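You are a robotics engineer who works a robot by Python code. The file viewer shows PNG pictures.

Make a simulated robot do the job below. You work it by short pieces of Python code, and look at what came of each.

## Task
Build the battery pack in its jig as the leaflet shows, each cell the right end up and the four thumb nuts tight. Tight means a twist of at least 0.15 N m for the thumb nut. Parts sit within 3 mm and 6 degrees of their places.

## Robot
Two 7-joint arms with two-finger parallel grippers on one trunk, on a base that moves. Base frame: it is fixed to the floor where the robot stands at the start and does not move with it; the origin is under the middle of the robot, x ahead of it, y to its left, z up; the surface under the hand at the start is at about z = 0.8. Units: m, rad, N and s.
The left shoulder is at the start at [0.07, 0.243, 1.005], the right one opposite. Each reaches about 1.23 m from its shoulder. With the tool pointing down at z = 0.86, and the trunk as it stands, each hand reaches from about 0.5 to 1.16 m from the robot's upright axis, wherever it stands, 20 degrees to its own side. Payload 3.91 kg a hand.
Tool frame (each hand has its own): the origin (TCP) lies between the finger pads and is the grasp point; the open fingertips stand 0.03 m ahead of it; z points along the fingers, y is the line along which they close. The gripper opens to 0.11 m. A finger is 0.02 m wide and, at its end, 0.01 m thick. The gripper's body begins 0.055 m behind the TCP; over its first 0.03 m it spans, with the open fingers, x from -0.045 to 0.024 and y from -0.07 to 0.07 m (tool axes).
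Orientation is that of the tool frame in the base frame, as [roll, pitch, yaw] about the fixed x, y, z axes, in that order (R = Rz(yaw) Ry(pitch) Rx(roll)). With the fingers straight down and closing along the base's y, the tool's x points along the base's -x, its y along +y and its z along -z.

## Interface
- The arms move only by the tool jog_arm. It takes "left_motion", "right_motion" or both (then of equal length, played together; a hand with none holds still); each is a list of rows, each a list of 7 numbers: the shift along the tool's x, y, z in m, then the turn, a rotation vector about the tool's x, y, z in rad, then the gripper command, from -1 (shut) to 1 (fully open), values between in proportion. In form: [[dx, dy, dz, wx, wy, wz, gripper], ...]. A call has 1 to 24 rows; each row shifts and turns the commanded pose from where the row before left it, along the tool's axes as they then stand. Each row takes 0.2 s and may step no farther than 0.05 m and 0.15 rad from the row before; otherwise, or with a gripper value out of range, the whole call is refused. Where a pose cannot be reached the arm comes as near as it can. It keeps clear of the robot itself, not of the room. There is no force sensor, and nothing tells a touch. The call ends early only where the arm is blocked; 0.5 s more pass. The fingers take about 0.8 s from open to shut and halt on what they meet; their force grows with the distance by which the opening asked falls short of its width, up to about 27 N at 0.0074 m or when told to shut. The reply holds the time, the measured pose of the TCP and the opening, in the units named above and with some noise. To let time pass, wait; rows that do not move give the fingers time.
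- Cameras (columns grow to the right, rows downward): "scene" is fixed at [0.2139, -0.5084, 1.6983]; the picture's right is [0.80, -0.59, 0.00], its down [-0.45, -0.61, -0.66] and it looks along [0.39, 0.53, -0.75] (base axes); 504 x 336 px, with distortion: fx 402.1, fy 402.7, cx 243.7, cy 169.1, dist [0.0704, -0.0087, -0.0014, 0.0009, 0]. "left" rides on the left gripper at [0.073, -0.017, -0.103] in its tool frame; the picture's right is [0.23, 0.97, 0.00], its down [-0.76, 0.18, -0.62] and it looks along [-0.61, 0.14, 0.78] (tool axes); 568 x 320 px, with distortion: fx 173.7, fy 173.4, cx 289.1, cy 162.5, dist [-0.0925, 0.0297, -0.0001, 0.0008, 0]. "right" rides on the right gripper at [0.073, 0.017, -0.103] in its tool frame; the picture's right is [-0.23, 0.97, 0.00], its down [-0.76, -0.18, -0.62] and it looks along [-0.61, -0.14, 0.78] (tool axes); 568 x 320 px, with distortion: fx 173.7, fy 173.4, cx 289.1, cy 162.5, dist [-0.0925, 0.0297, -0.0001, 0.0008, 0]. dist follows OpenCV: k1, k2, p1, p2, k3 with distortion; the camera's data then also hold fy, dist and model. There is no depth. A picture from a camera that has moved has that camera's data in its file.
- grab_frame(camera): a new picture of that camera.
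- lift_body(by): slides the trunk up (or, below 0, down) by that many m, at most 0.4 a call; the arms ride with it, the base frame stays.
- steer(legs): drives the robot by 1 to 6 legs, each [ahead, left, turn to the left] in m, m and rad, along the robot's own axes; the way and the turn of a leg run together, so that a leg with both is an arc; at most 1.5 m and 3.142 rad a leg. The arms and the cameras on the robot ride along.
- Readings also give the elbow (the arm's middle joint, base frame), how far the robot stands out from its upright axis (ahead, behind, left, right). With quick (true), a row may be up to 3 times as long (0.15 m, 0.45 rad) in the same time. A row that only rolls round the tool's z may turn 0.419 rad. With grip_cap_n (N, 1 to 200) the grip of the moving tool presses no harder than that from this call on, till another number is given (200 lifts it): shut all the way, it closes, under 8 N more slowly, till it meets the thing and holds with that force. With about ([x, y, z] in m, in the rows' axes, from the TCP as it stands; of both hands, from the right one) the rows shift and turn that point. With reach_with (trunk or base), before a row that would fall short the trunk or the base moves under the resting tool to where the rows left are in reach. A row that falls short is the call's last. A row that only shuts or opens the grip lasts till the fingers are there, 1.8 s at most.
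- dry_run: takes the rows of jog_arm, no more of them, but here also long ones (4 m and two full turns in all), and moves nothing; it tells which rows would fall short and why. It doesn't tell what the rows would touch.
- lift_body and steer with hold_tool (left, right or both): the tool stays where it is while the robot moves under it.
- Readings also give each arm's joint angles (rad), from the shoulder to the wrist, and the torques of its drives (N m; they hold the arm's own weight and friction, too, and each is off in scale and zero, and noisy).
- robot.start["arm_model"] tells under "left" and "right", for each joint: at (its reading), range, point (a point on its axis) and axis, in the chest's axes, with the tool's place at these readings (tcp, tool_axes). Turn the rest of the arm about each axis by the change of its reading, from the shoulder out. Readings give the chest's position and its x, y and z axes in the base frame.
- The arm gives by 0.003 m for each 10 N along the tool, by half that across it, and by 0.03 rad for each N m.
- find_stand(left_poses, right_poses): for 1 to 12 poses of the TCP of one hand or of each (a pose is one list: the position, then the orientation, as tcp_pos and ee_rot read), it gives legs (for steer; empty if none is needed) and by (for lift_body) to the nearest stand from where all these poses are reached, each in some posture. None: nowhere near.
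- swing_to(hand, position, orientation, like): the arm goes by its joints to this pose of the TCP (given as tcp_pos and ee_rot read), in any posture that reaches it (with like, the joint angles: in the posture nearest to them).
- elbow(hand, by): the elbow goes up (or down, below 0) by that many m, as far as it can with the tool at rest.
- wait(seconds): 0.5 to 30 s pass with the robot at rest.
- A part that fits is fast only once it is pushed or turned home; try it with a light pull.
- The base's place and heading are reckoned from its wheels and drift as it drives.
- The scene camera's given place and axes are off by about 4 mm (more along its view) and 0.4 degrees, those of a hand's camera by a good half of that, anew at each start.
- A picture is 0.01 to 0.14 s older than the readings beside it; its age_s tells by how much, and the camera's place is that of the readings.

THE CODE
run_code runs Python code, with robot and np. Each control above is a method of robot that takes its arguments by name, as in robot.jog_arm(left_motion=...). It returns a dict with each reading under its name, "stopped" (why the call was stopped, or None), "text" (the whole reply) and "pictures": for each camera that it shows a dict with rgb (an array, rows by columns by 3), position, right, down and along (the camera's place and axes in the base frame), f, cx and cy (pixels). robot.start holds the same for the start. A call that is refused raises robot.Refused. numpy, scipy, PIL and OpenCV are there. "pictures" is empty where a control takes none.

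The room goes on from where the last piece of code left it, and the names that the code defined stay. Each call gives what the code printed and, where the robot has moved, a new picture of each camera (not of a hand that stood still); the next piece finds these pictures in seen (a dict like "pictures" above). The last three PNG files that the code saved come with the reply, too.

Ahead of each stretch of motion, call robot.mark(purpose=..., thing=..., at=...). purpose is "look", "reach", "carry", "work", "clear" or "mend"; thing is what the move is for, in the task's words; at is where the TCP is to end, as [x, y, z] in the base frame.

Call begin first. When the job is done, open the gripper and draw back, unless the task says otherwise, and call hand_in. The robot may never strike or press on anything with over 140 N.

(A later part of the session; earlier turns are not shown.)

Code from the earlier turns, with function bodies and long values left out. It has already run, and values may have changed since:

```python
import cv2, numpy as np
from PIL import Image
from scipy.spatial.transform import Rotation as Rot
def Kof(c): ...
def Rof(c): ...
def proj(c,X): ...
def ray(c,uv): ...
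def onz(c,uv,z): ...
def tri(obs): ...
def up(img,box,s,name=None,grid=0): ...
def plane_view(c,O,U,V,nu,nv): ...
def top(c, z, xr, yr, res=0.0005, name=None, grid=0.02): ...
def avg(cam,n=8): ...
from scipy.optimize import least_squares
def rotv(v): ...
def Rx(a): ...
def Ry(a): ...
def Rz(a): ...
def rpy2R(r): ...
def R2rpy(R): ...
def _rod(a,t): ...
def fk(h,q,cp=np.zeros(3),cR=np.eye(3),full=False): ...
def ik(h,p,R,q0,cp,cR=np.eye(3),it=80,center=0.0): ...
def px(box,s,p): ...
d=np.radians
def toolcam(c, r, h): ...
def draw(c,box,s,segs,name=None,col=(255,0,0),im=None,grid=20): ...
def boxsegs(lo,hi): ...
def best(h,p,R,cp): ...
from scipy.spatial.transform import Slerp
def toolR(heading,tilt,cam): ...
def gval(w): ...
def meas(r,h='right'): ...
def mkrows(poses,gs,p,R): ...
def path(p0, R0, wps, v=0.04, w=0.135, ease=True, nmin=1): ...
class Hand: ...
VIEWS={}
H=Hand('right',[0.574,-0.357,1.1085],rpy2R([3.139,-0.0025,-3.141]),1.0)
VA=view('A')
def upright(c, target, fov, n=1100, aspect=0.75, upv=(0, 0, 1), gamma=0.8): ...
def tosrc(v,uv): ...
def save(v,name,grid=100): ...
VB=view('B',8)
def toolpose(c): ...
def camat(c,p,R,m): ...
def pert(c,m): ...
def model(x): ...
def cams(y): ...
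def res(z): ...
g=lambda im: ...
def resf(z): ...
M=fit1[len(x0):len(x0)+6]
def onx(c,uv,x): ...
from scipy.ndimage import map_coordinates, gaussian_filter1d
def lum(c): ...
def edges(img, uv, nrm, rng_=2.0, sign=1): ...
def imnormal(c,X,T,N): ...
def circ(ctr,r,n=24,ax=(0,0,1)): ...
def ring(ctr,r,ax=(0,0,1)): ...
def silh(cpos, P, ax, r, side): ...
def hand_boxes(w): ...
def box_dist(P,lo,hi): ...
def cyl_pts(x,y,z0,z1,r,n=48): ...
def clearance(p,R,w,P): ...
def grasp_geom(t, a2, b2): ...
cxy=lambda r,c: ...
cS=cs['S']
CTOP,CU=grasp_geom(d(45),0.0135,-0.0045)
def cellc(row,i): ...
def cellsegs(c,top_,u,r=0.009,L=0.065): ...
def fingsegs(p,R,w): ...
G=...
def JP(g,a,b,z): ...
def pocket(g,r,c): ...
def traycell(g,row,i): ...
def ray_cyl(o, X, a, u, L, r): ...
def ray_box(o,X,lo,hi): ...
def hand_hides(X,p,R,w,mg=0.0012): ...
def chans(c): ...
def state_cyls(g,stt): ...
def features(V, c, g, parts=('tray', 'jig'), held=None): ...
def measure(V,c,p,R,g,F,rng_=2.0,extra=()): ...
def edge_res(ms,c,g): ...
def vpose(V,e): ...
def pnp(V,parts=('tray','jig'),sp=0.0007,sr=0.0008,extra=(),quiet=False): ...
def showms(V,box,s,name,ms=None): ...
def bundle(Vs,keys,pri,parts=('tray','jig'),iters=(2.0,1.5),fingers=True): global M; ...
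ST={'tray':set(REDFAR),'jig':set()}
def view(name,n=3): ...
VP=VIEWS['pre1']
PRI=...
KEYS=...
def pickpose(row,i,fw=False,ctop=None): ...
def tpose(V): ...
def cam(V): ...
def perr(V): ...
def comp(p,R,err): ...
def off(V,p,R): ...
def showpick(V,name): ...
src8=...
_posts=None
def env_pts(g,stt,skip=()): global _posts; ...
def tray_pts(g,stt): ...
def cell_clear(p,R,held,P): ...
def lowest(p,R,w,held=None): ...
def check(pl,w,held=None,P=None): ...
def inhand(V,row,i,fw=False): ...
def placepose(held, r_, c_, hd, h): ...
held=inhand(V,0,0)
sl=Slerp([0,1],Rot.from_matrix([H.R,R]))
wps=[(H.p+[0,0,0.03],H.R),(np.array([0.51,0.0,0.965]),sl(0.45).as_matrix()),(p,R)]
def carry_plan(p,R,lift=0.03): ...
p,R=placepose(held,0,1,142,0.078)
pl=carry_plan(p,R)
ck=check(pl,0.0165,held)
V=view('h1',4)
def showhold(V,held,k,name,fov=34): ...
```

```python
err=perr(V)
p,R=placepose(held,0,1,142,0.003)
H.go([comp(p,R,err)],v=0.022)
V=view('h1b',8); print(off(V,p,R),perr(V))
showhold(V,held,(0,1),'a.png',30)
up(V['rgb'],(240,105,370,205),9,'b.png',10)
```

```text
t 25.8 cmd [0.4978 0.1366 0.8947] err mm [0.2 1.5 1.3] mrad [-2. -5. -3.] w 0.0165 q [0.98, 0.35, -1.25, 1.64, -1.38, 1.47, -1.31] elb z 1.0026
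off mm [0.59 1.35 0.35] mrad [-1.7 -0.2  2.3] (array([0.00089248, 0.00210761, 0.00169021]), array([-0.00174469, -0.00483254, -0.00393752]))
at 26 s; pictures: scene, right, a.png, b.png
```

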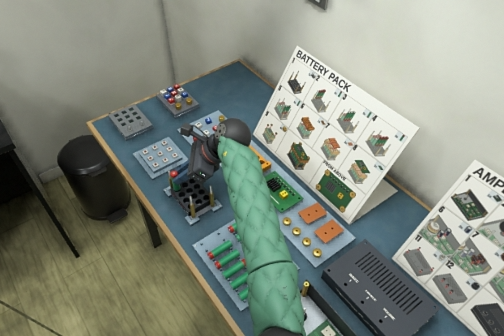

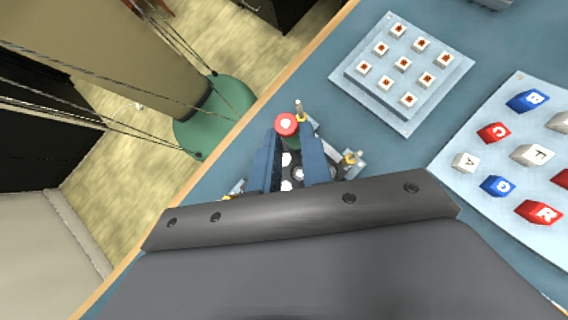

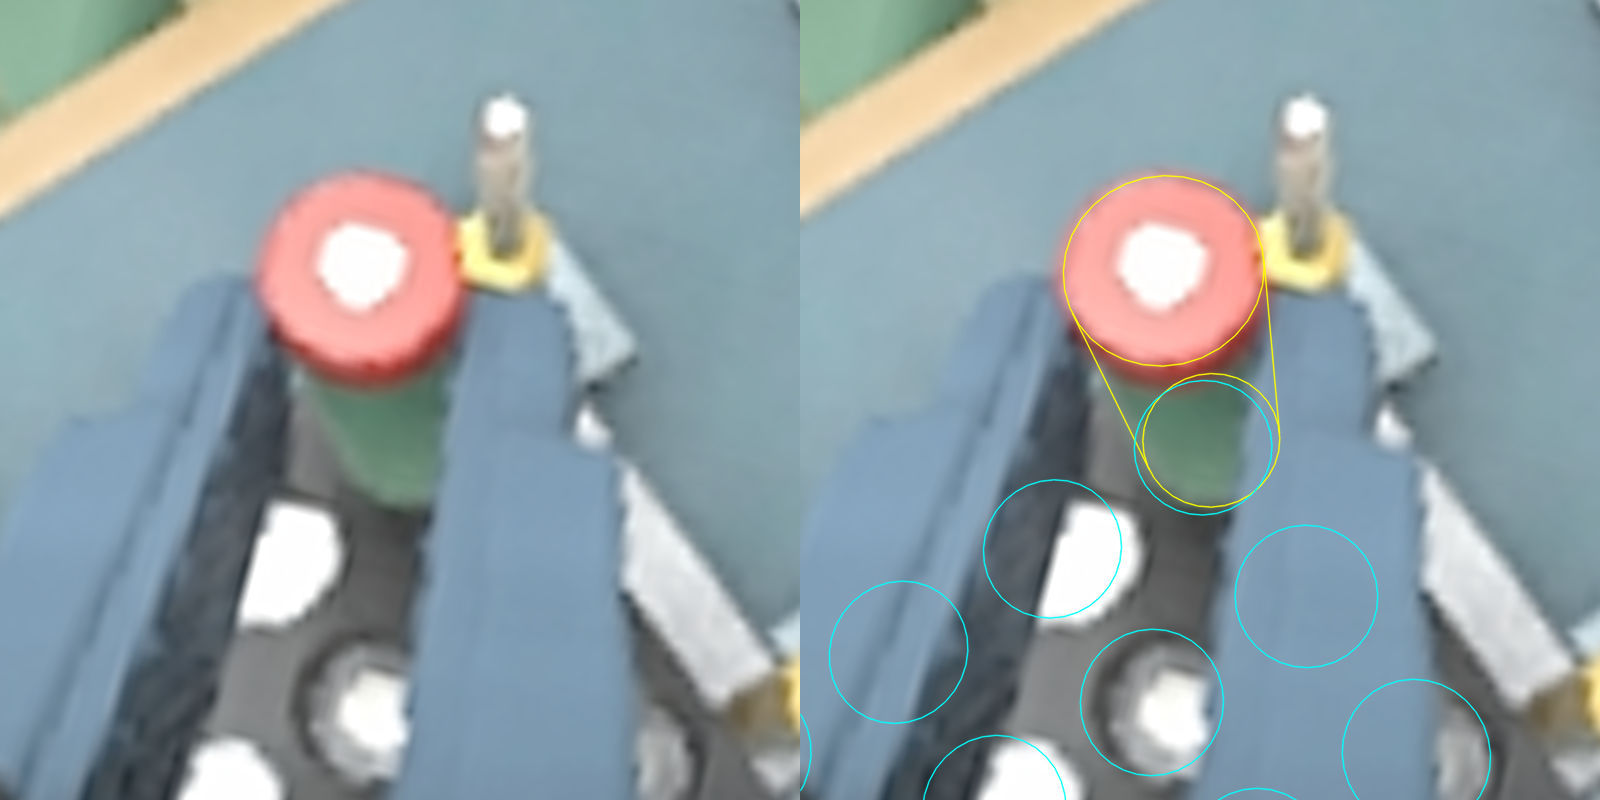

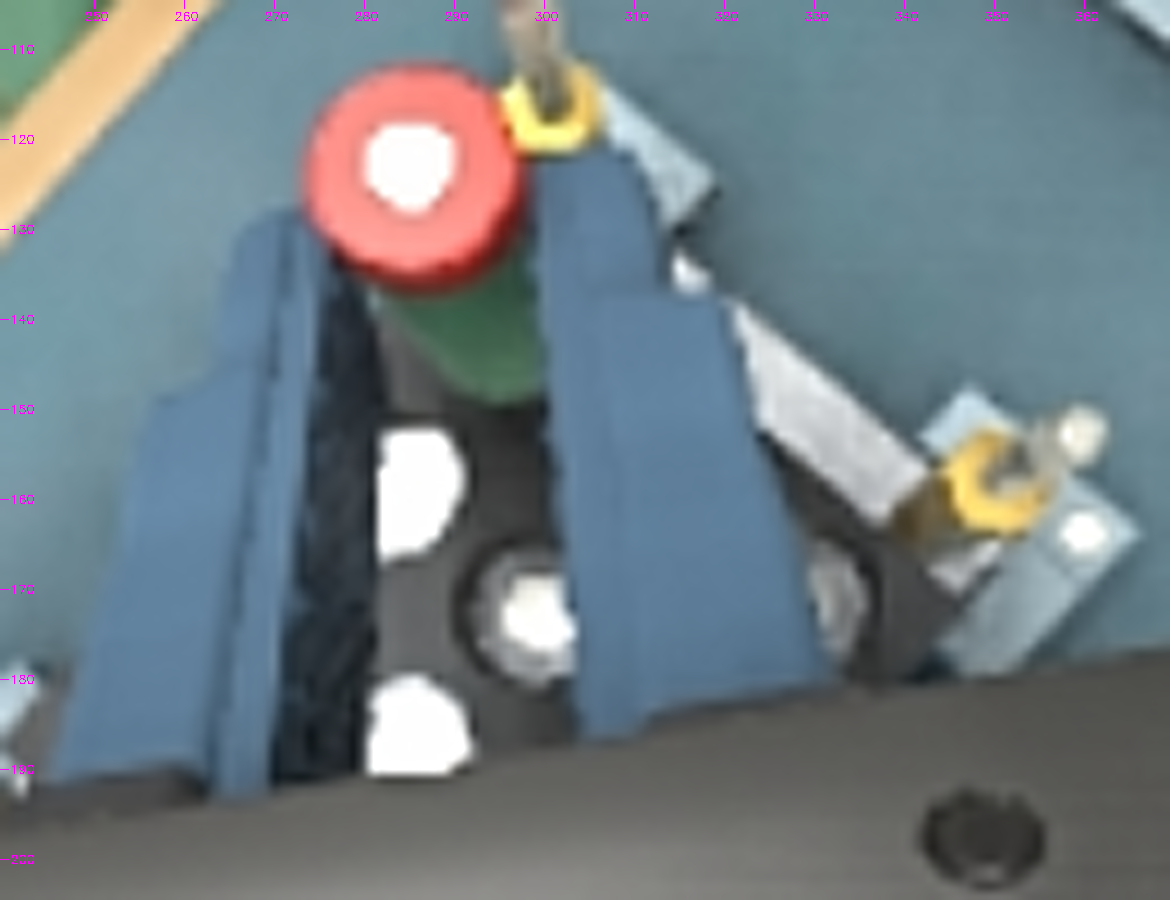

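```python
def jigsegs(g):
    S=[]
    for a in (1,-1):
        for b in (1,-1):
            S+=[ring(JP(g,a*g['px'],b*g['py'],g['zp']+0.0667),0.002),ring(JP(g,a*g['px'],b*g['py'],g['zp']+0.0338),0.0045)]
    S+=[ring(pocket(g,r_,c_),0.0092) for r_ in range(3) for c_ in (1,2,3,4)]
    return S
V1=VIEWS['h1']; V2=VIEWS['h1b']
for V_,nm,box in [(V1,'a.png',(265,130,365,195)),(V2,'b.png',(215,90,375,210))]:
    c=cam(V_); im=(255*(up(V_['rgb'],box,9,None,10)/255.)**0.7).astype(np.uint8); draw(c,box,9,jigsegs(G),nm,im=im,col=(0,255,255))
ims=[top(cam(V_),0.815,(0.43,0.78),(0.05,0.40),0.0005,None,0.02) for V_ in (V1,V2,VB)]+[top(cS,0.815,(0.43,0.78),(0.05,0.40),0.0005,None,0.02)]
Image.fromarray(np.vstack([np.hstack(ims[:2]),np.hstack(ims[2:])])).save('c.png')
```

```text
at 26 s; pictures: a.png, b.png, c.png
```

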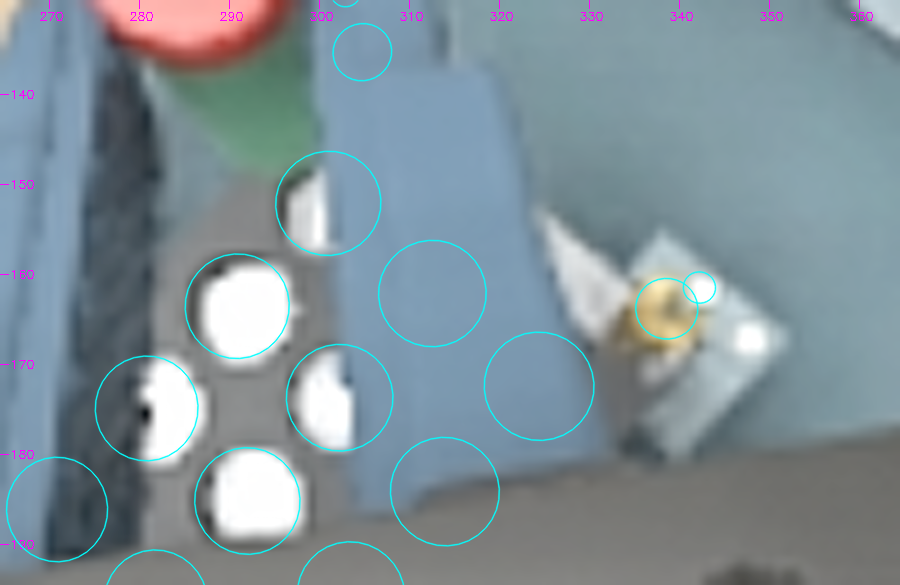

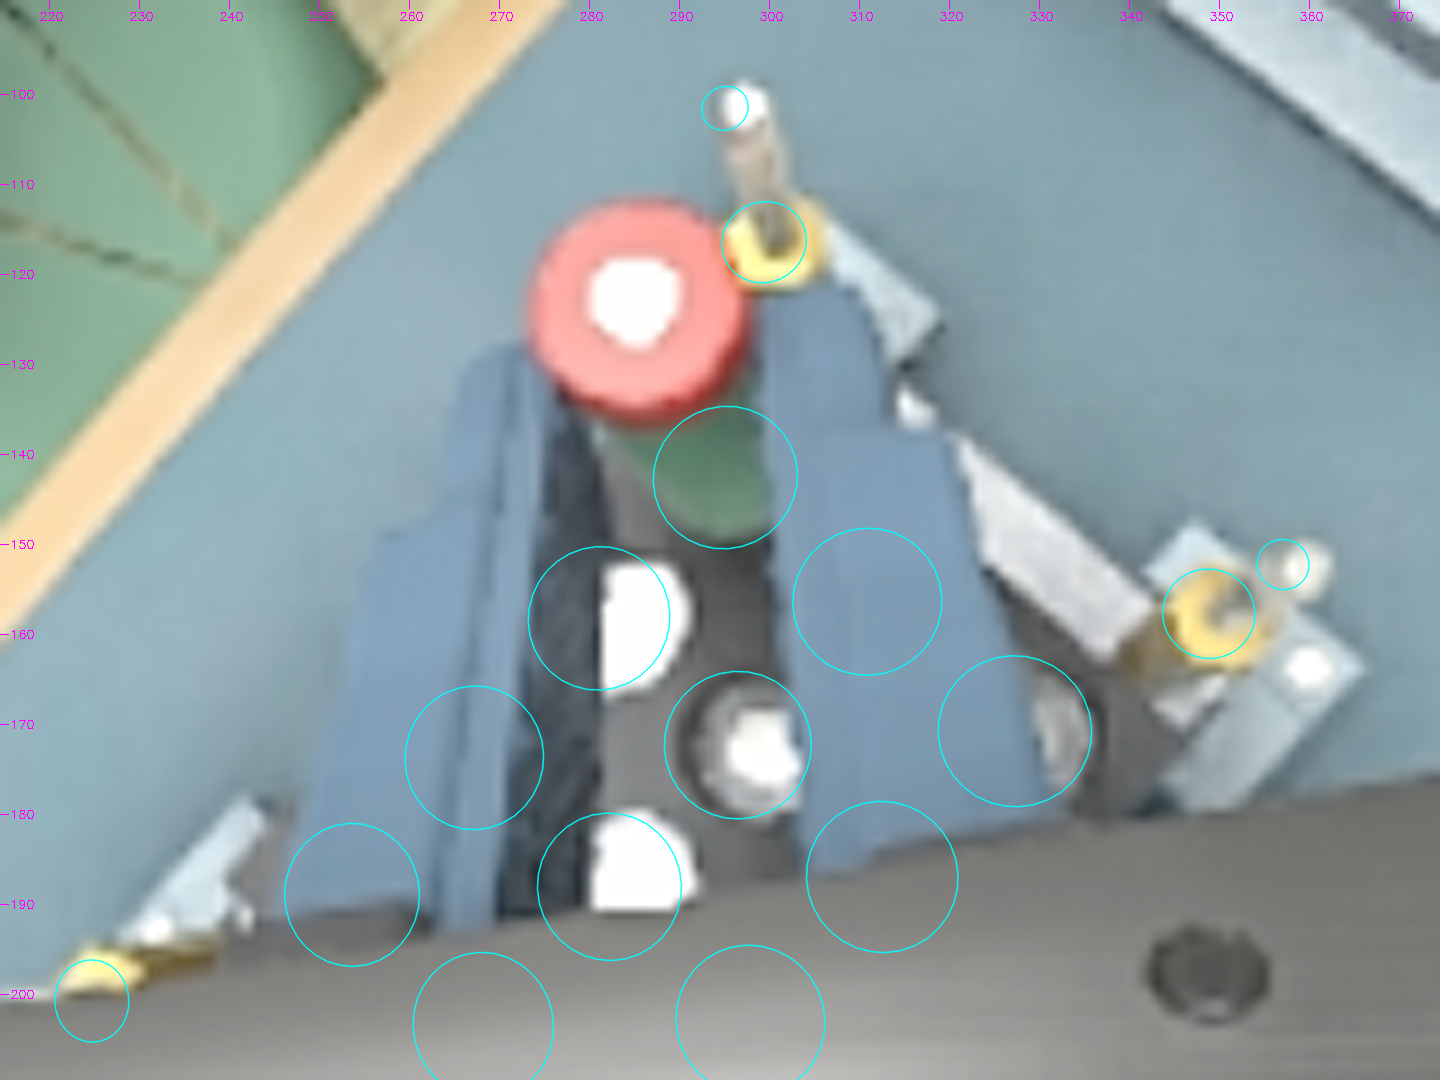

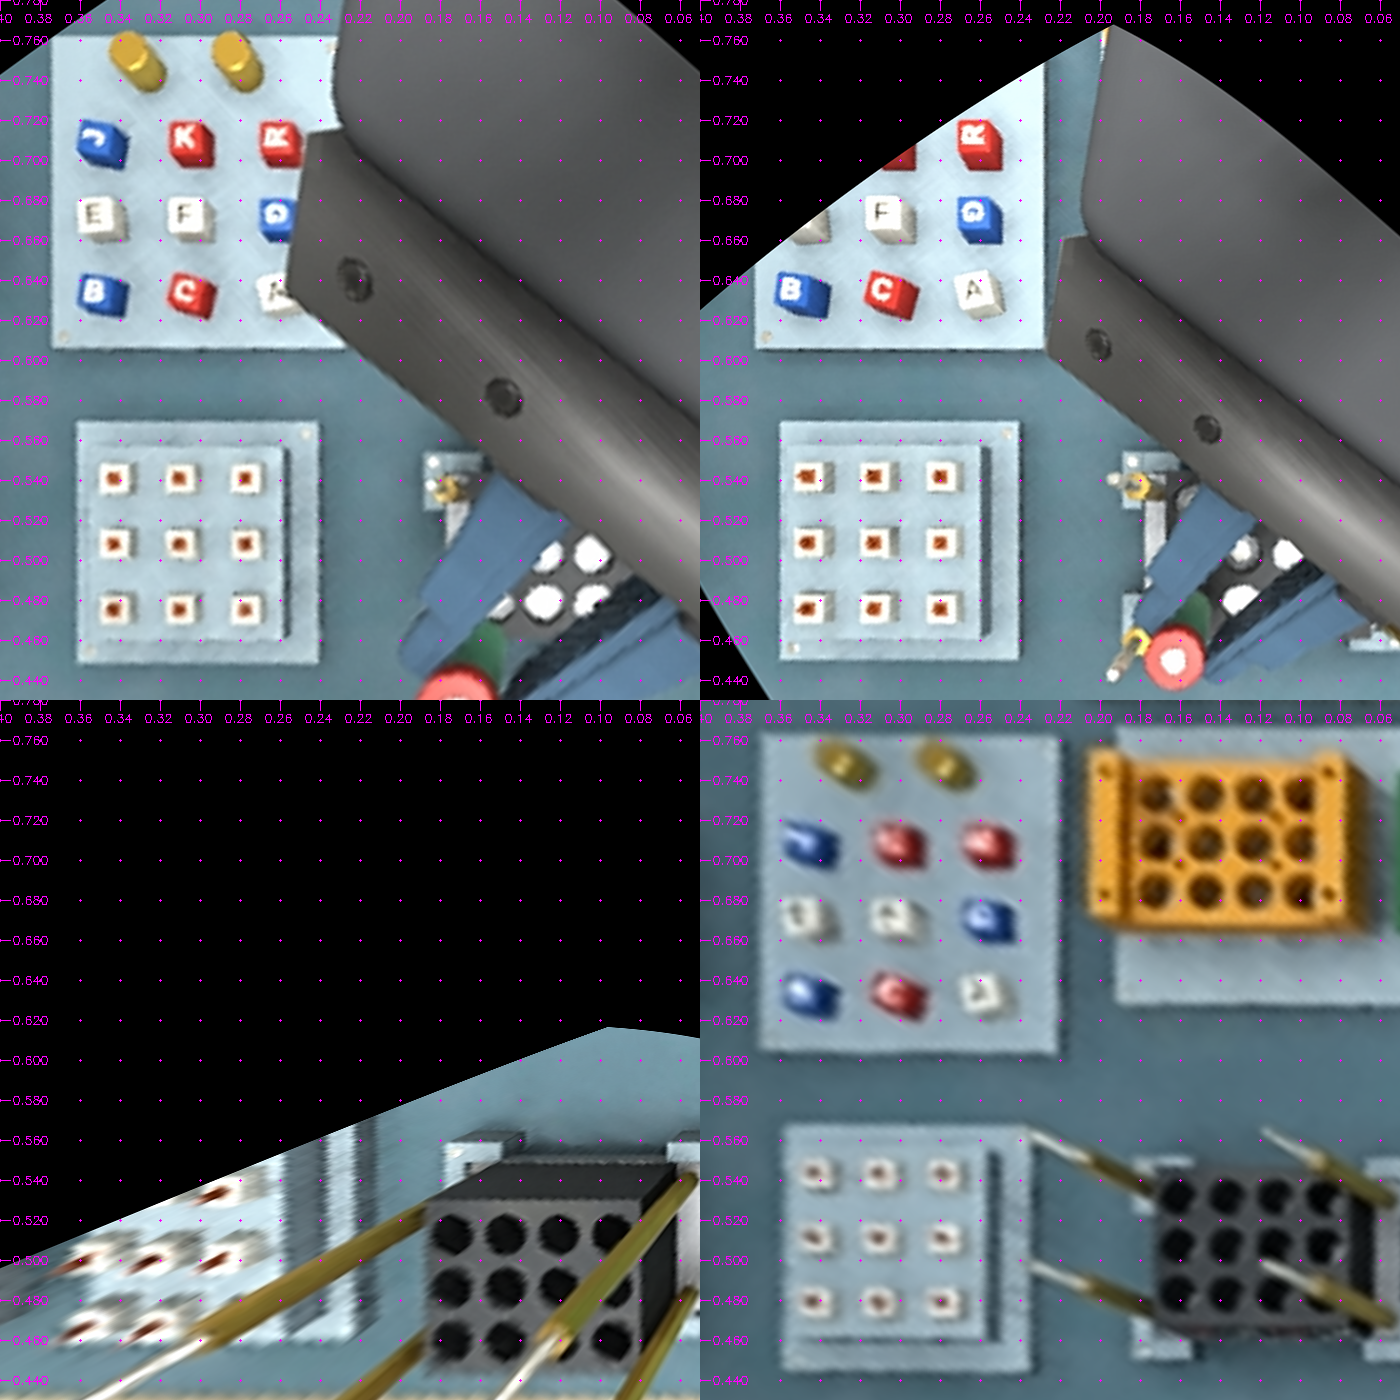

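```python
src9 = r'''
G.update(dict(zr=0.8942,rtip=0.002,zb=0.8613,rhex=0.0046,phi=0.0,bx=0.039,by=0.049,plx=0.039,ply=0.062,zpl=0.8075,b_t=0.,b_y=0.,b_e=0.,
   sx=0.5087,sy=0.3075,sz=0.822,sp=0.032,syaw=0.0,rs=0.0025,kx0=0.452,kx1=0.568,ky0=0.240,ky1=0.356,kz=0.806,mx0=0.603,my0=0.224,tx=0.405,tz=0.803))
_features0=features
def seg(A,B,N,n):
    X=np.linspace(A,B,n); T=(np.array(B)-A); return X,np.tile(T/np.linalg.norm(T),(n,1)),np.tile(np.array(N,float),(n,1))
def SP(g,x,y,z): return np.array([0.51,0.30,z])+Rz(g['syaw'])@[x-0.51,y-0.30,0]
def features(V,c,g,parts=('tray','jig'),held=None):
    F=_features0(V,c,g,parts); o=c['position']; ez=np.array([0,0,1.])
    if 'jig' in parts:
        for a in (1,-1):
            for b in (1,-1):
                t=JP(g,a*g['px'],b*g['py'],g['zr']); v=o-t; v/=np.linalg.norm(v)
                if v[2]>0.75:
                    F.append(dict(fn=lambda g,o,a=a,b=b:circ(JP(g,a*g['px'],b*g['py'],g['zr']),g['rtip'],12),ch='min',sign=-1,bias='b_t',own=('r',a,b),chk=lambda i,o:(i>170)&(i-o>35),sd=0.3,span=1.5))
                def hexv(g,a=a,b=b):
                    an=g['phi']+np.arange(7)*np.pi/3; return JP(g,a*g['px'],b*g['py'],g['zb'])+g['rhex']*np.c_[np.cos(an),np.sin(an),0*an]
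                hv=hexv(g); ctr=hv[:6].mean(0); facing=[((0.5*(hv[k]+hv[k+1])-ctr)@(o-hv[k]))>0 for k in range(6)]
                for k in range(6):
                    if not facing[k] and v[2]>0.5:
                        def fn(g,o,k=k,hexv=hexv):
                            hv=hexv(g); N=0.5*(hv[k]+hv[k+1])-hv[:6].mean(0); return seg(0.8*hv[k]+0.2*hv[k+1],0.2*hv[k]+0.8*hv[k+1],N,3)
                        F.append(dict(fn=fn,ch='y',sign=-1,bias='b_y',own=('b',a,b),chk=lambda i,o:(i>25)&(o<0.3*i),sd=0.4,span=1.4))
                    if facing[k]!=facing[k-1]:
                        def fn(g,o,k=k,hexv=hexv):
                            hv=hexv(g); return seg(hv[k]-0.003*ez,hv[k]-0.045*ez,hv[k]-hv[:6].mean(0),8 if v[2]>0.8 else 12)
                        def fn(g,o,k=k,hexv=hexv):
                            hv=hexv(g); return seg(hv[k]-0.003*ez,hv[k]-0.030*ez,hv[k]-hv[:6].mean(0),8)
                        F.append(dict(fn=fn,ch='y',sign=-1,bias='b_y',own=('b',a,b),chk=lambda i,o:(i>20)&(o<0.3*i),sd=0.5))
        # black block: top edges whose side face is turned away
        for ax,sg in (('x',1),('x',-1),('y',1),('y',-1)):
            def fn(g,o,ax=ax,sg=sg):
                if ax=='x': return seg(JP(g,sg*g['bx'],-0.044,g['zp']),JP(g,sg*g['bx'],0.044,g['zp']),(sg,0,0),30)
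                return seg(JP(g,-0.034,sg*g['by'],g['zp']),JP(g,0.034,sg*g['by'],g['zp']),(0,sg,0),24)
            X,T,N=fn(g,o)
            if (o-X[0])@N[0]<-0.003: F.append(dict(fn=fn,ch='l',sign=1,bias='b_e',own=None,chk=lambda i,o:(o-i>25)&(i<110),sd=0.4))
    if 'land' in parts and o[2]>0.98:
        for i in (-1,0,1):
            for j in (-1,0,1):
                F.append(dict(fn=lambda g,o,i=i,j=j:circ(SP(g,g['sx']+i*g['sp'],g['sy']+j*g['sp'],g['sz']),g['rs'],8),ch='min',sign=1,bias=None,own=None,chk=lambda i,o:(o-i>50),sd=0.4,span=1.5))
        ed=[lambda g,o:seg(SP(g,g['kx0'],0.25,g['kz']),SP(g,g['kx0'],0.345,g['kz']),(-1,0,0),20),
            lambda g,o:seg(SP(g,g['kx1'],0.25,g['kz']),SP(g,g['kx1'],0.345,g['kz']),(1,0,0),20),
            lambda g,o:seg(SP(g,0.458,g['ky0'],g['kz']),SP(g,0.562,g['ky0'],g['kz']),(0,-1,0),20),
            lambda g,o:seg(SP(g,g['mx0'],0.232,g['kz']),SP(g,g['mx0'],0.33,g['kz']),(-1,0,0),20),
            lambda g,o:seg(SP(g,0.61,g['my0'],g['kz']),SP(g,0.68,g['my0'],g['kz']),(0,-1,0),14)]
        for fn in ed: F.append(dict(fn=fn,ch='l',sign=-1,bias=None,own=None,chk=lambda i,o:(i-o>30),sd=0.35))
        F.append(dict(fn=lambda g,o:seg(SP(g,g['tx'],0.05,g['tz']),SP(g,g['tx'],0.33,g['tz']),(1,0,0),40),ch='y',sign=-1,bias=None,own=None,chk=lambda i,o:(i-o>30),sd=0.4))
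    return F
def heldextra(V,held):
    p,R=tpose(V); return list({('held',):(p+R@held[0],R@held[1],0.065,0.009)}.items())
'''
open('lib9.py','w').write(src9); exec(src9)
for V_ in (V1,V2): V_['extra']=heldextra(V_,held); V_.pop('e',None)
V2['e']=np.array([-0.0008,-0.0013,0,0,0,0])
c=cam(V1)
for z in (0.806,): print(onz(c,proj(c,np.array([0.78-663*.0005,0.4-200*.0005,0.815])),z),onz(c,proj(c,np.array([0.78-421*.0005,0.4-200*.0005,0.815])),z),onz(c,proj(c,np.array([0.78-540*.0005,0.4-319*.0005,0.815])),z),onz(c,proj(c,np.array([0.78-348*.0005,0.4-200*.0005,0.815])),z))
c=cam(V2); print(onz(c,proj(c,np.array([0.78-300*.0005,0.4-345*.0005,0.815])),0.806), onz(c,(246,105),0.803),onz(c,(275,91),0.803))
print(tri([(cam(V_),proj(cam(V_),np.array([0.78-a*.0005,0.4-b*.0005,0.815]))) for V_,a,b in [(V1,544,180),(V2,542,174)]]+[(cam(VB),proj(cam(VB),np.array([0.78-562*.0005,0.4-148*.0005,0.815])))]))
ims=[top(cam(V2),0.8613,(x_-0.012,x_+0.012),(0.159,0.183),0.00005,None,0) for x_ in (0.473,0.533)]
Image.fromarray(np.hstack(ims)).save('a.png')
```

```text
[0.44610119 0.30518568 0.806     ] [0.57096461 0.30518568 0.806     ] [0.50956483 0.2437859  0.806     ] [0.60863002 0.30518568 0.806     ]
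[0.63464871 0.23144541 0.806     ] [0.38398404 0.14735501 0.803     ] [0.40298365 0.1878831  0.803     ]
(array([0.50855735, 0.30568133, 0.82237179]), [array([ 0.15, -0.03]), array([-1.26,  0.16]), array([-1.63,  0.14])])
at 26 s; pictures: a.png
```

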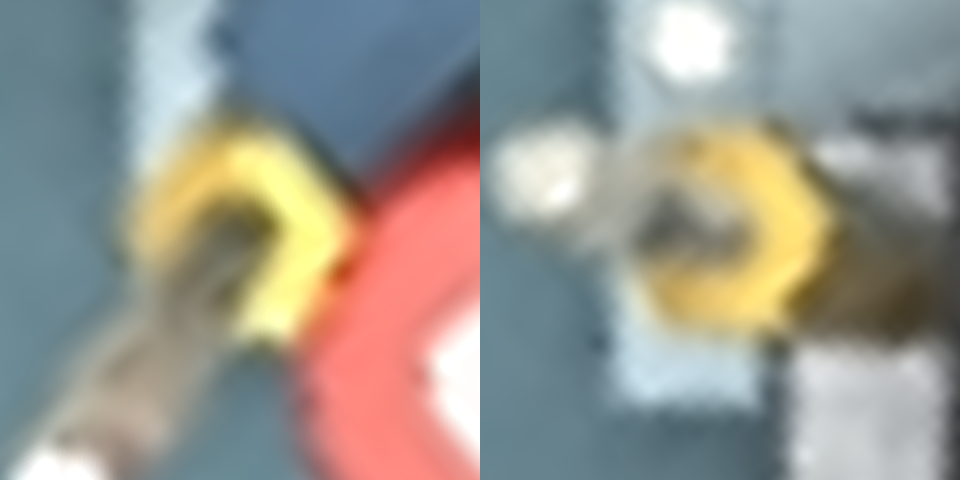

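```python
c=cam(V2); xs=np.linspace(0.38,0.43,101); uv=proj(c,np.c_[xs,0*xs+0.2,0*xs+0.803]); yv=map_coordinates(chans(V2)['y'],uv.T[::-1],order=1); gr=np.diff(yv); print('table edge',xs[gr.argmin()])
G.update(phi=np.pi/2,rhex=0.0052,kx0=0.4465,kx1=0.571,ky0=0.2438,mx0=0.6086,my0=0.2312,sx=0.5086,sy=0.3057,sz=0.8224,tx=float(xs[gr.argmin()]))
PARTS=('tray','jig','land')
for V_ in (VA,VB,VP,V1,V2): pnp(V_,PARTS,extra=V_.get('extra',()))
KEYS2=KEYS+['zr','rtip','zb','rhex','bx','by','b_t','b_y','b_e','sx','sy','sz','sp','syaw','rs','kx0','kx1','ky0','mx0','my0','tx','kz']
PRI.update(rtip=(0.002,0.0003),b_t=(0,0.5),b_y=(0,0.5),b_e=(0,0.3),rhex=(0.005,0.0005),bx=(0.039,0.002),by=(0.049,0.002),sz=(0.822,0.002),kz=(0.806,0.001),sp=(0.032,0.001),zr=(0.8942,0.001),zb=(0.8613,0.001),syaw=(0,0.005),rs=(0.0025,0.001))
bundle([VA,VB,VP,VIEWS['g1d'],V1,V2],KEYS2,PRI,PARTS,iters=(2.5,1.5,1.2))
showms(V2,(215,0,500,210),5,'a.png'); showms(VB,(70,60,250,200),7,'b.png'); showms(V1,(240,30,480,210),5,'c.png')
```

```text
table edge 0.404
pnp n 386 rms 0.67 e [-0.02 -0.87  0.5   0.03  0.11 -0.32] sd [0.15 0.13 0.2 ]
pnp n 722 rms 0.87 e [ 0.12 -0.07 -0.19  0.57 -0.21 -0.6 ] sd [0.06 0.05 0.04]
pnp n 521 rms 1.04 e [-0.13  0.87 -0.15  0.04  0.31  0.51] sd [0.04 0.03 0.03]
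pnp n 203 rms 0.85 e [-0.62 -0.11 -0.68 -0.08 -3.31 -0.74] sd [0.26 0.16 0.26]
pnp n 227 rms 1.39 e [-1.42 -1.17 -0.13 -0.99 -3.65 -1.77] sd [0.11 0.09 0.19]
Traceback (most recent call last):
  File "code31", line 8, in <module>
    bundle([VA,VB,VP,VIEWS['g1d'],V1,V2],KEYS2,PRI,PARTS,iters=(2.5,1.5,1.2))
    ~~~~~~^^^^^^^^^^^^^^^^^^^^^^^^^^^^^^^^^^^^^^^^^^^^^^^^^^^^^^^^^^^^^^^^^^^
numpy.linalg.LinAlgError: Singular matrix
at 26 s; pictures: none, as the robot has not moved
```

```python
_inv=np.linalg.inv
s_=open('lib7.py').read(); i0=s_.index('def bundle'); i1=s_.index("ST={'tray'")
bsrc=s_[i0:i1].replace("np.linalg.inv((J*w[:,None]).T@(J*w[:,None]))","np.linalg.inv((J*w[:,None]).T@(J*w[:,None])+1e-3*np.eye(len(z)))")
exec(bsrc)
bundle([VA,VB,VP,VIEWS['g1d'],V1,V2],KEYS2,PRI,PARTS,iters=(2.0,1.3))
showms(V2,(215,0,500,210),5,'a.png'); showms(VB,(70,60,250,200),7,'b.png'); showms(V1,(240,30,480,210),5,'c.png')
```

```text
{'jx': (0.5033, 0.0004), 'jy': (0.1169, 0.0003), 'jyaw': (-0.002, 0.0017), 'zp': (0.8272, 0.0005), 'rp': (0.0091, 0.0001), 'cx': (0.5131, 0.0005), 'cy': (-0.1149, 0.0003), 'cyaw': (-0.002, 0.0015), 'zc': (0.8147, 0.0005), 'rc': (0.0091, 0.0001), 'cpx': (0.0422, 0.0001), 'cpy': (0.0322, 0.0001), 'lred': (0.0094, 0.0001), 'rdisc': (0.0075, 0.0001), 'rbut': (0.0038, 0.0001), 'px': (0.0301, 0.0001), 'py': (0.055, 0.0001), 'b_p': (-0.084, 0.0451), 'b_g': (-0.2746, 0.0611), 'b_d': (-0.0201, 0.0912), 'b_rod': (0.0506, 0.1142), 'zr': (0.8944, 0.0006), 'rtip': (0.0019, 0.0002), 'zb': (0.8614, 0.0009), 'rhex': (0.0054, 0.0001), 'bx': (0.0401, 0.0005), 'by': (0.0486, 0.0004), 'b_t': (-0.0456, 0.2554), 'b_y': (0.159, 0.1227), 'b_e': (-0.3159, 0.1784), 'sx': (0.5084, 0.0004), 'sy': (0.3061, 0.001), 'sz': (0.8225, 0.0012), 'sp': (0.0319, 0.0002), 'syaw': (-0.0008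, 0.0015), 'rs': (0.0034, 0.0001), 'kx0': (0.4461, 0.0005), 'kx1': (0.5705, 0.0005), 'ky0': (0.2446, 0.0006), 'mx0': (0.6084, 0.0007), 'my0': (0.2312, 31.6228), 'tx': (0.4038, 0.0004), 'kz': (0.806, 0.0009)}
M [-0.11 -1.15  0.08 -2.74  1.61  1.09] [0.29 0.24 0.56 0.95 0.81 1.24] [0.001  0.0097 0.0294]
 e [ 0.1 -0.8  0.7  0.   0.1 -0.3] 386 0.41
 e [ 0.4  0.2 -0.2 -0.1 -0.3 -0.8] 721 0.49
 e [ 0.1  1.1 -0.2 -0.4  0.1 -0. ] 514 0.54
 e [-0.1 -0.1  0.2  0.8 -0.   0.9] 344 0.58
 e [-0.   0.3 -0.4  0.1 -0.1  0.2] 204 0.3
 e [-0.9 -0.7 -0.  -0.1 -0.1 -0. ] 237 0.48
at 26 s; pictures: a.png, b.png, c.png
```

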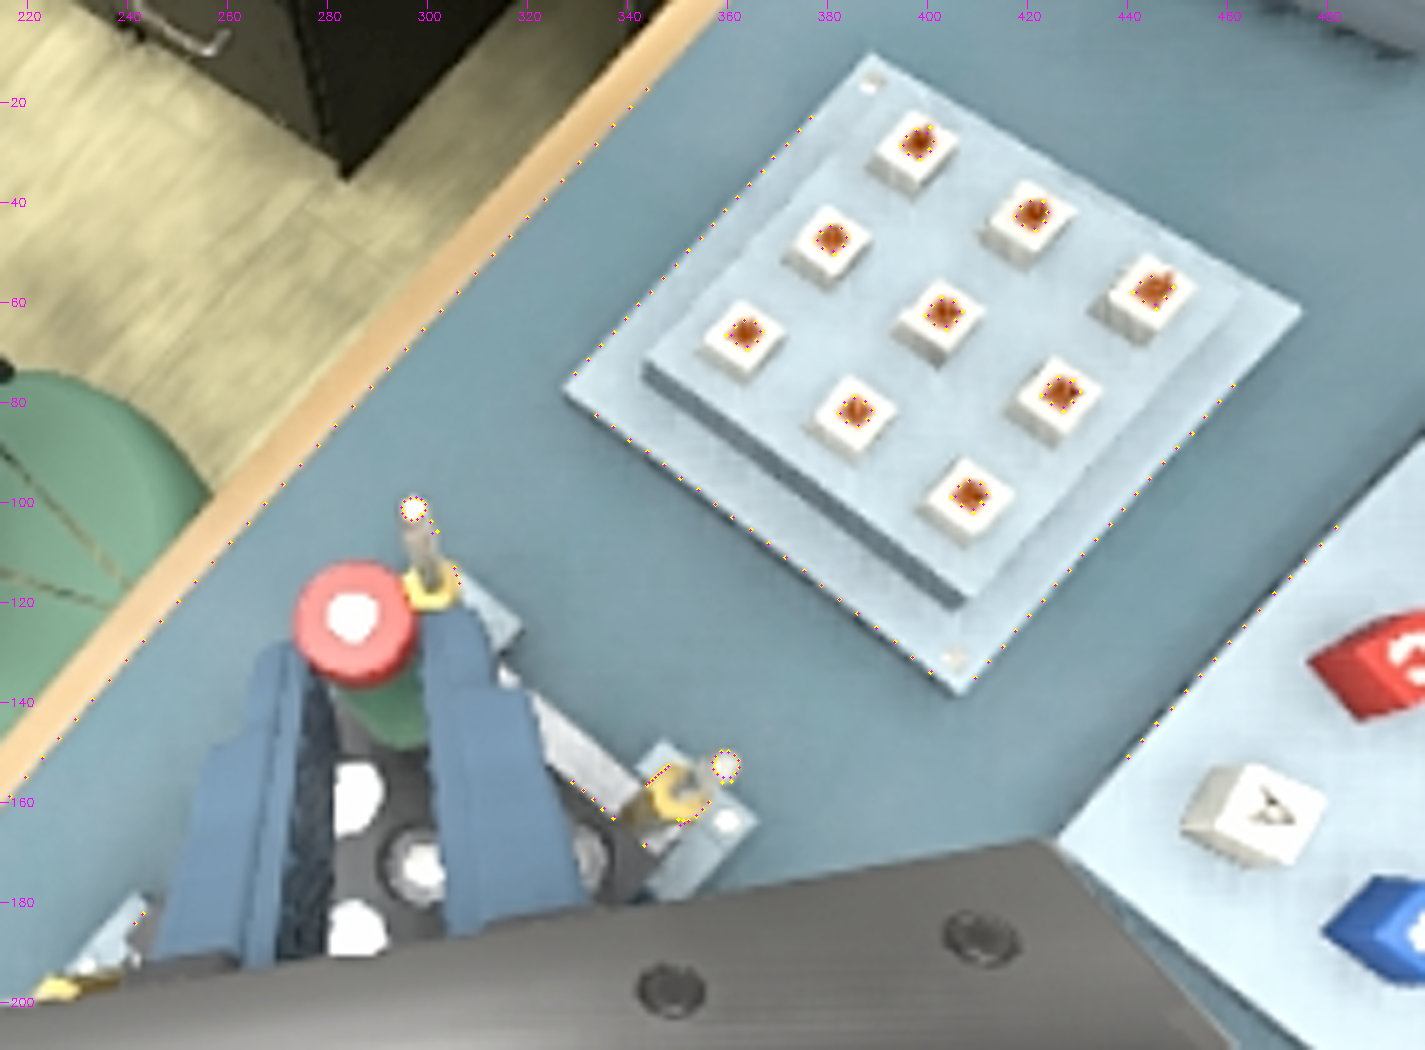

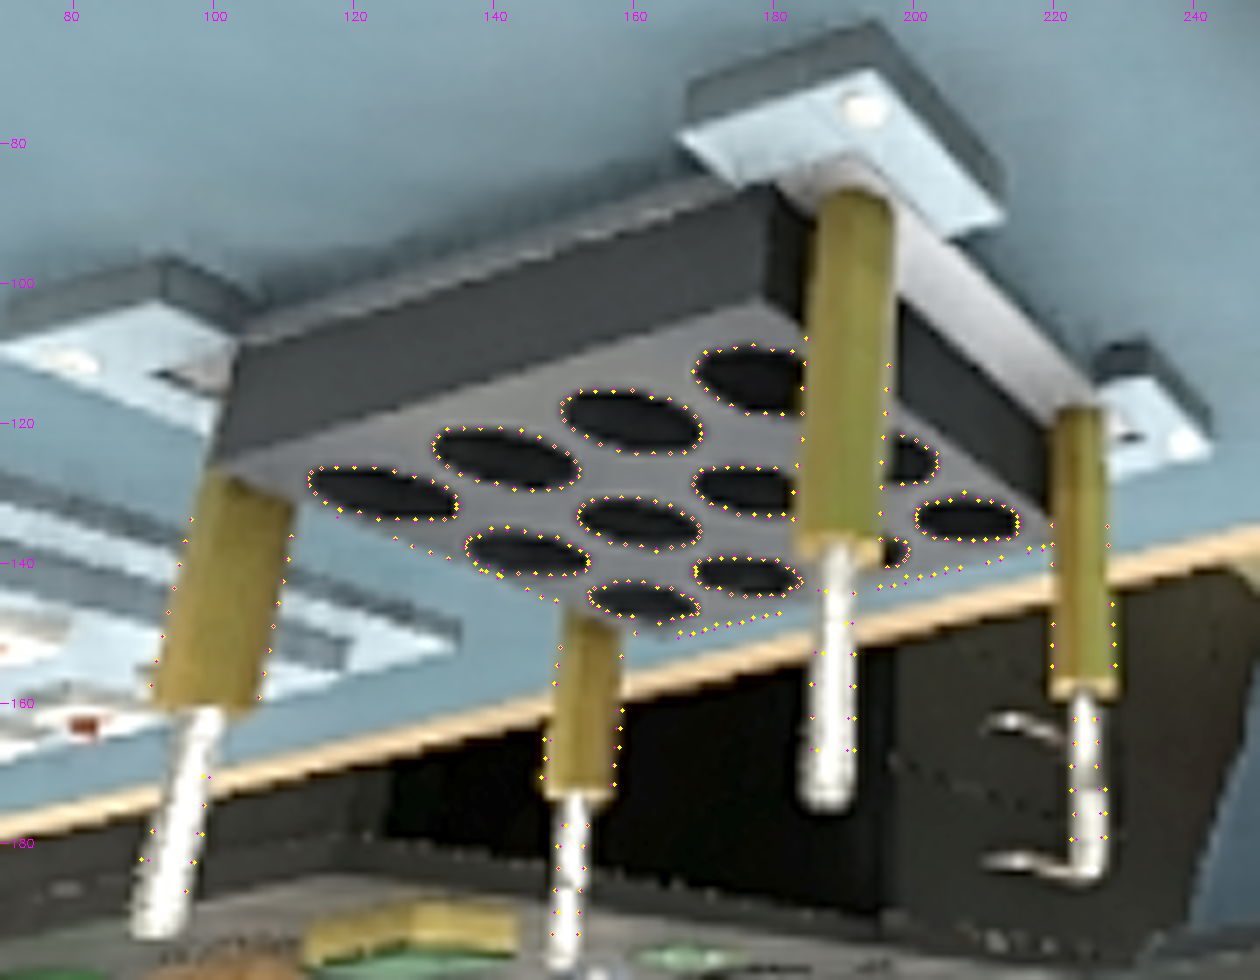

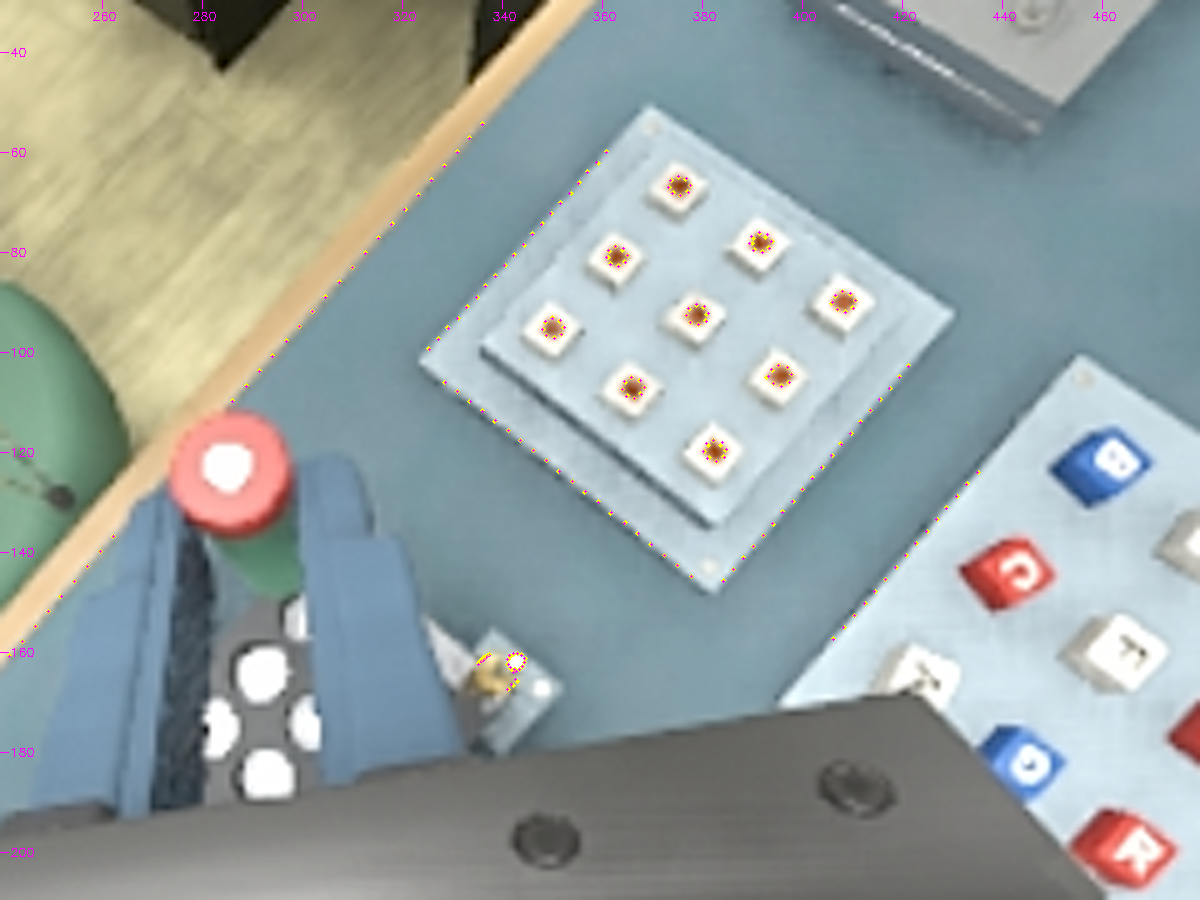

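```python
src10 = r'''
def fitheld(V,held,redup,quiet=False,sp=(0.0008,0.0004,0.0005),sa=(0.006,0.003)):
    # in the tool frame. z: lateral(b), y, axial, pitch, yaw, blob radius bias, edge bias
    c=camat(V,np.zeros(3),np.eye(3),M); o=c['position']; ch=chans(V); w=V['r']['right_grip_width']
    t0,u0=held; ey=np.array([0,1.,0]); eb=np.cross(ey,u0)
    def pose(z):
        u=u0+z[3]*eb+z[4]*ey; u/=np.linalg.norm(u); return t0+z[0]*eb+z[1]*ey+z[2]*u0+0.0135*(u0-u),u
    def facing(X,N): v=o-X; return (v*N).sum(1)/np.linalg.norm(v,axis=1)
    F=[]
    def add(fn,chn,sign,chk,sd,bias,mask=None,span=1.8): F.append(dict(fn=fn,ch=chn,sign=sign,chk=chk,sd=sd,bias=bias,mask=mask,span=span))
    RR=0.0092
    add(lambda t,u:circ(t,G['rbut'] if redup else G['rdisc'],16,u),'min',-1,lambda i,o:i-o>30,0.25,5,span=1.5)
    X,T,N=circ(t0,0.009,28,u0); away=facing(X,N)<-0.02
    if redup:
        add(lambda t,u:circ(t+0.0005*u,RR,28,u),'r',-1,lambda i,o:(i>50)&(o<0.35*i),0.4,6,away)
        add(lambda t,u:circ(t+G['lred']*u,RR,28,u),'r',-1,lambda i,o:(i>35)&(o<0.35*i),0.6,6,facing(X,N)>0.1)
    else:
        add(lambda t,u:circ(t,0.009,28,u),'g',-1,lambda i,o:(i>15)&(o<0.4*i),0.5,6,away,span=1.2)
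    for side in (1,-1):
        def fn(t,u,side=side):
            X,N=silh(o,t+np.outer(np.linspace(0.026,0.062 if redup else 0.050,8),u),u,0.009,side); return X,np.tile(u,(8,1)),N
        add(fn,'g',-1,lambda i,o:(i>10)&(o<0.4*i),0.6,7)
    X,T,N=circ(t0+0.065*u0,0.009,28,u0)
    add(lambda t,u:circ(t+0.0648*u,0.009 if redup else RR,28,u),'g' if redup else 'r',-1,lambda i,o:(i>10)&(o<0.4*i),0.5,7,facing(X,N)>0.0,span=1.5)
    z=np.zeros(8); sig=np.r_[sp,sa,0.6,0.35,0.25]
    for rg in (2.5,1.4):
        ms=[]
        for f in F:
            X,T,N=f['fn'](*pose(z)); uv,n=imnormal(c,X,T,N); ok=~hand_hides(X,np.zeros(3),np.eye(3),w+0.001,0.0006)
            if f['mask'] is not None: ok&=f['mask']
            e,sg,ok2,v=edges(ch[f['ch']],uv,n,rg,f['sign']); im=ch[f['ch']]; s_=f['span']
            ok&=ok2&f['chk'](map_coordinates(im,(e-s_*n).T[::-1],order=1),map_coordinates(im,(e+s_*n).T[::-1],order=1))
            if ok.any(): ms.append((f,ok,e[ok],n[ok]))
        def rs(z): return np.r_[np.concatenate([(((proj(c,f['fn'](*pose(z))[0][ok])-e)*n).sum(1)+z[f['bias']])/f['sd'] for f,ok,e,n in ms]),z/sig]
        s=least_squares(rs,z,x_scale=sig,loss='soft_l1'); z=s.x
    t,u=pose(z); V['hms']=ms; V['held']=(t,u)
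    if not quiet: print('held n',[int(m[1].sum()) for m in ms],'rms %.2f'%np.sqrt(np.mean(s.fun[:-8]**2)),'b,y,a mm',(z[:3]*1e3).round(2),'pitch,yaw mrad',(z[3:5]*1e3).round(1),'bias',z[5:].round(2))
    return t,u
def celloff(V,held,k,quiet=False):
    p,R=tpose(V); u=R@held[1]; b=p+R@held[0]+0.065*u; o=b-pocket(G,*k)
    if not quiet: print('bottom off mm',(o*1e3).round(2),'lean (bottom toward) mrad',(u[:2]*1e3).round(1))
    return o,u
'''
open('lib10.py','w').write(src10); exec(src10)
held=inhand(VIEWS['g1d'],0,0); print(held)
h1=fitheld(V1,held,True); h2=fitheld(V2,held,True)
celloff(V2,held,(0,1)); celloff(V2,h2,(0,1)); print(perr(V1),perr(V2))
showhold(V2,h2,(0,1),'a.png',30)
```

```text
(array([0.01683699, 0.        , 0.01749174]), array([-0.70288218,  0.        ,  0.71130629]))
held n [16, 9, 7, 7, 6] rms 0.84 b,y,a mm [ 0.53 -0.24 -0.06] pitch,yaw mrad [ 0.7 -0.6] bias [-0.03 -0.21  0.09]
held n [16, 15, 7, 7, 6] rms 0.83 b,y,a mm [ 0.5  -0.26 -0.06] pitch,yaw mrad [ 0.5 -0.7] bias [ 0.03 -0.24  0.1 ]
bottom off mm [-0.74 -0.17  3.62] lean (bottom toward) mrad [ 0.8 -2.3]
bottom off mm [-1.34 -0.08  3.68] lean (bottom toward) mrad [-0.  -2.5]
(array([0.00022611, 0.00110325, 0.00095374]), array([ 3.15676316e-05, -4.76812073e-03, -6.03911477e-03])) (array([-4.21908198e-05,  1.43376453e-03,  1.68547215e-03]), array([-0.00183648, -0.00488792, -0.0039504 ]))
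at 26 s; pictures: a.png
```

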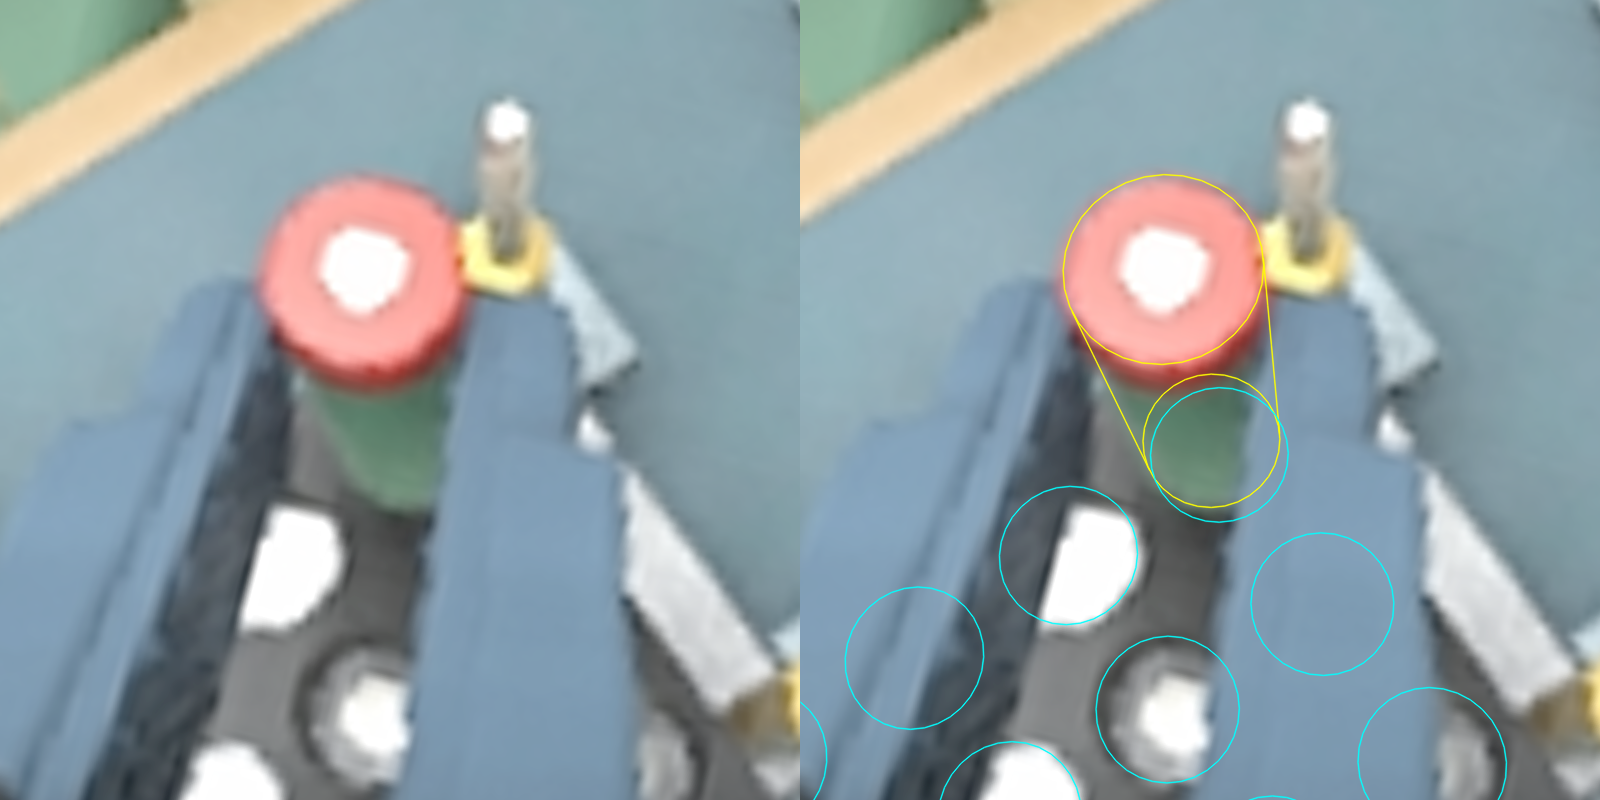

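```python
held=h2
def look(name,held,k,redup,n=4):
    V=view(name,n); V['extra']=heldextra(V,held); pnp(V,PARTS,extra=V['extra'],sp=0.0008,sr=0.0007); hh=fitheld(V,held,redup); o,u=celloff(V,hh,k); V['off']=o; return V,hh,o,u
o,u=celloff(V2,held,(0,1),True)
H.go([(H.p+[-o[0],-o[1],-0.002],H.R)])
V,hh,o,u=look('h1c',held,(0,1),True); print(perr(V))
```

```text
t 26.4 cmd [0.4991 0.1367 0.8927] err mm [0.  1.8 3.2] mrad [-3. -5. -3.] w 0.0165 q [0.98, 0.34, -1.26, 1.64, -1.38, 1.47, -1.31] elb z 1.0019
pnp n 240 rms 0.79 e [-0.44  0.65 -0.72 -0.02 -0.02 -0.53] sd [0.07 0.07 0.14]
held n [16, 15, 7, 7, 6] rms 0.80 b,y,a mm [ 0.   -0.04  0.03] pitch,yaw mrad [ 0.7 -0.8] bias [ 0.04 -0.24  0.1 ]
bottom off mm [-0.64  0.6   1.6 ] lean (bottom toward) mrad [-1.9 -3.6]
(array([-0.00052889,  0.00214927,  0.00163221]), array([-0.0027072 , -0.00408767, -0.00318914]))
at 26 s; pictures: scene
```

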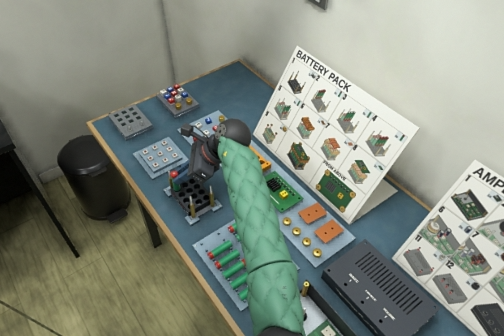

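```python
H.go([(H.p+[-o[0],-o[1],-0.0005],H.R)])
V,hh,o,u=look('h1d',held,(0,1),True); print(perr(V))
```

```text
t 26.9 cmd [0.4997 0.1361 0.8922] err mm [-0.4  2.2  2. ] mrad [-2. -5. -3.] w 0.0165 q [0.98, 0.35, -1.25, 1.64, -1.38, 1.47, -1.31] elb z 1.0027
pnp n 248 rms 0.93 e [-0.28 -0.1  -0.58  0.27  0.53  0.34] sd [0.07 0.07 0.14]
held n [16, 14, 7, 7, 6] rms 0.81 b,y,a mm [ 0.01 -0.03  0.03] pitch,yaw mrad [ 0.6 -0.4] bias [-0.   -0.32  0.09]
bottom off mm [-0.1  -0.62  0.77] lean (bottom toward) mrad [-0.9 -2.5]
(array([-0.00068868,  0.00145171,  0.00130397]), array([-0.00192183, -0.00464989, -0.00341405]))
at 27 s; pictures: scene
```

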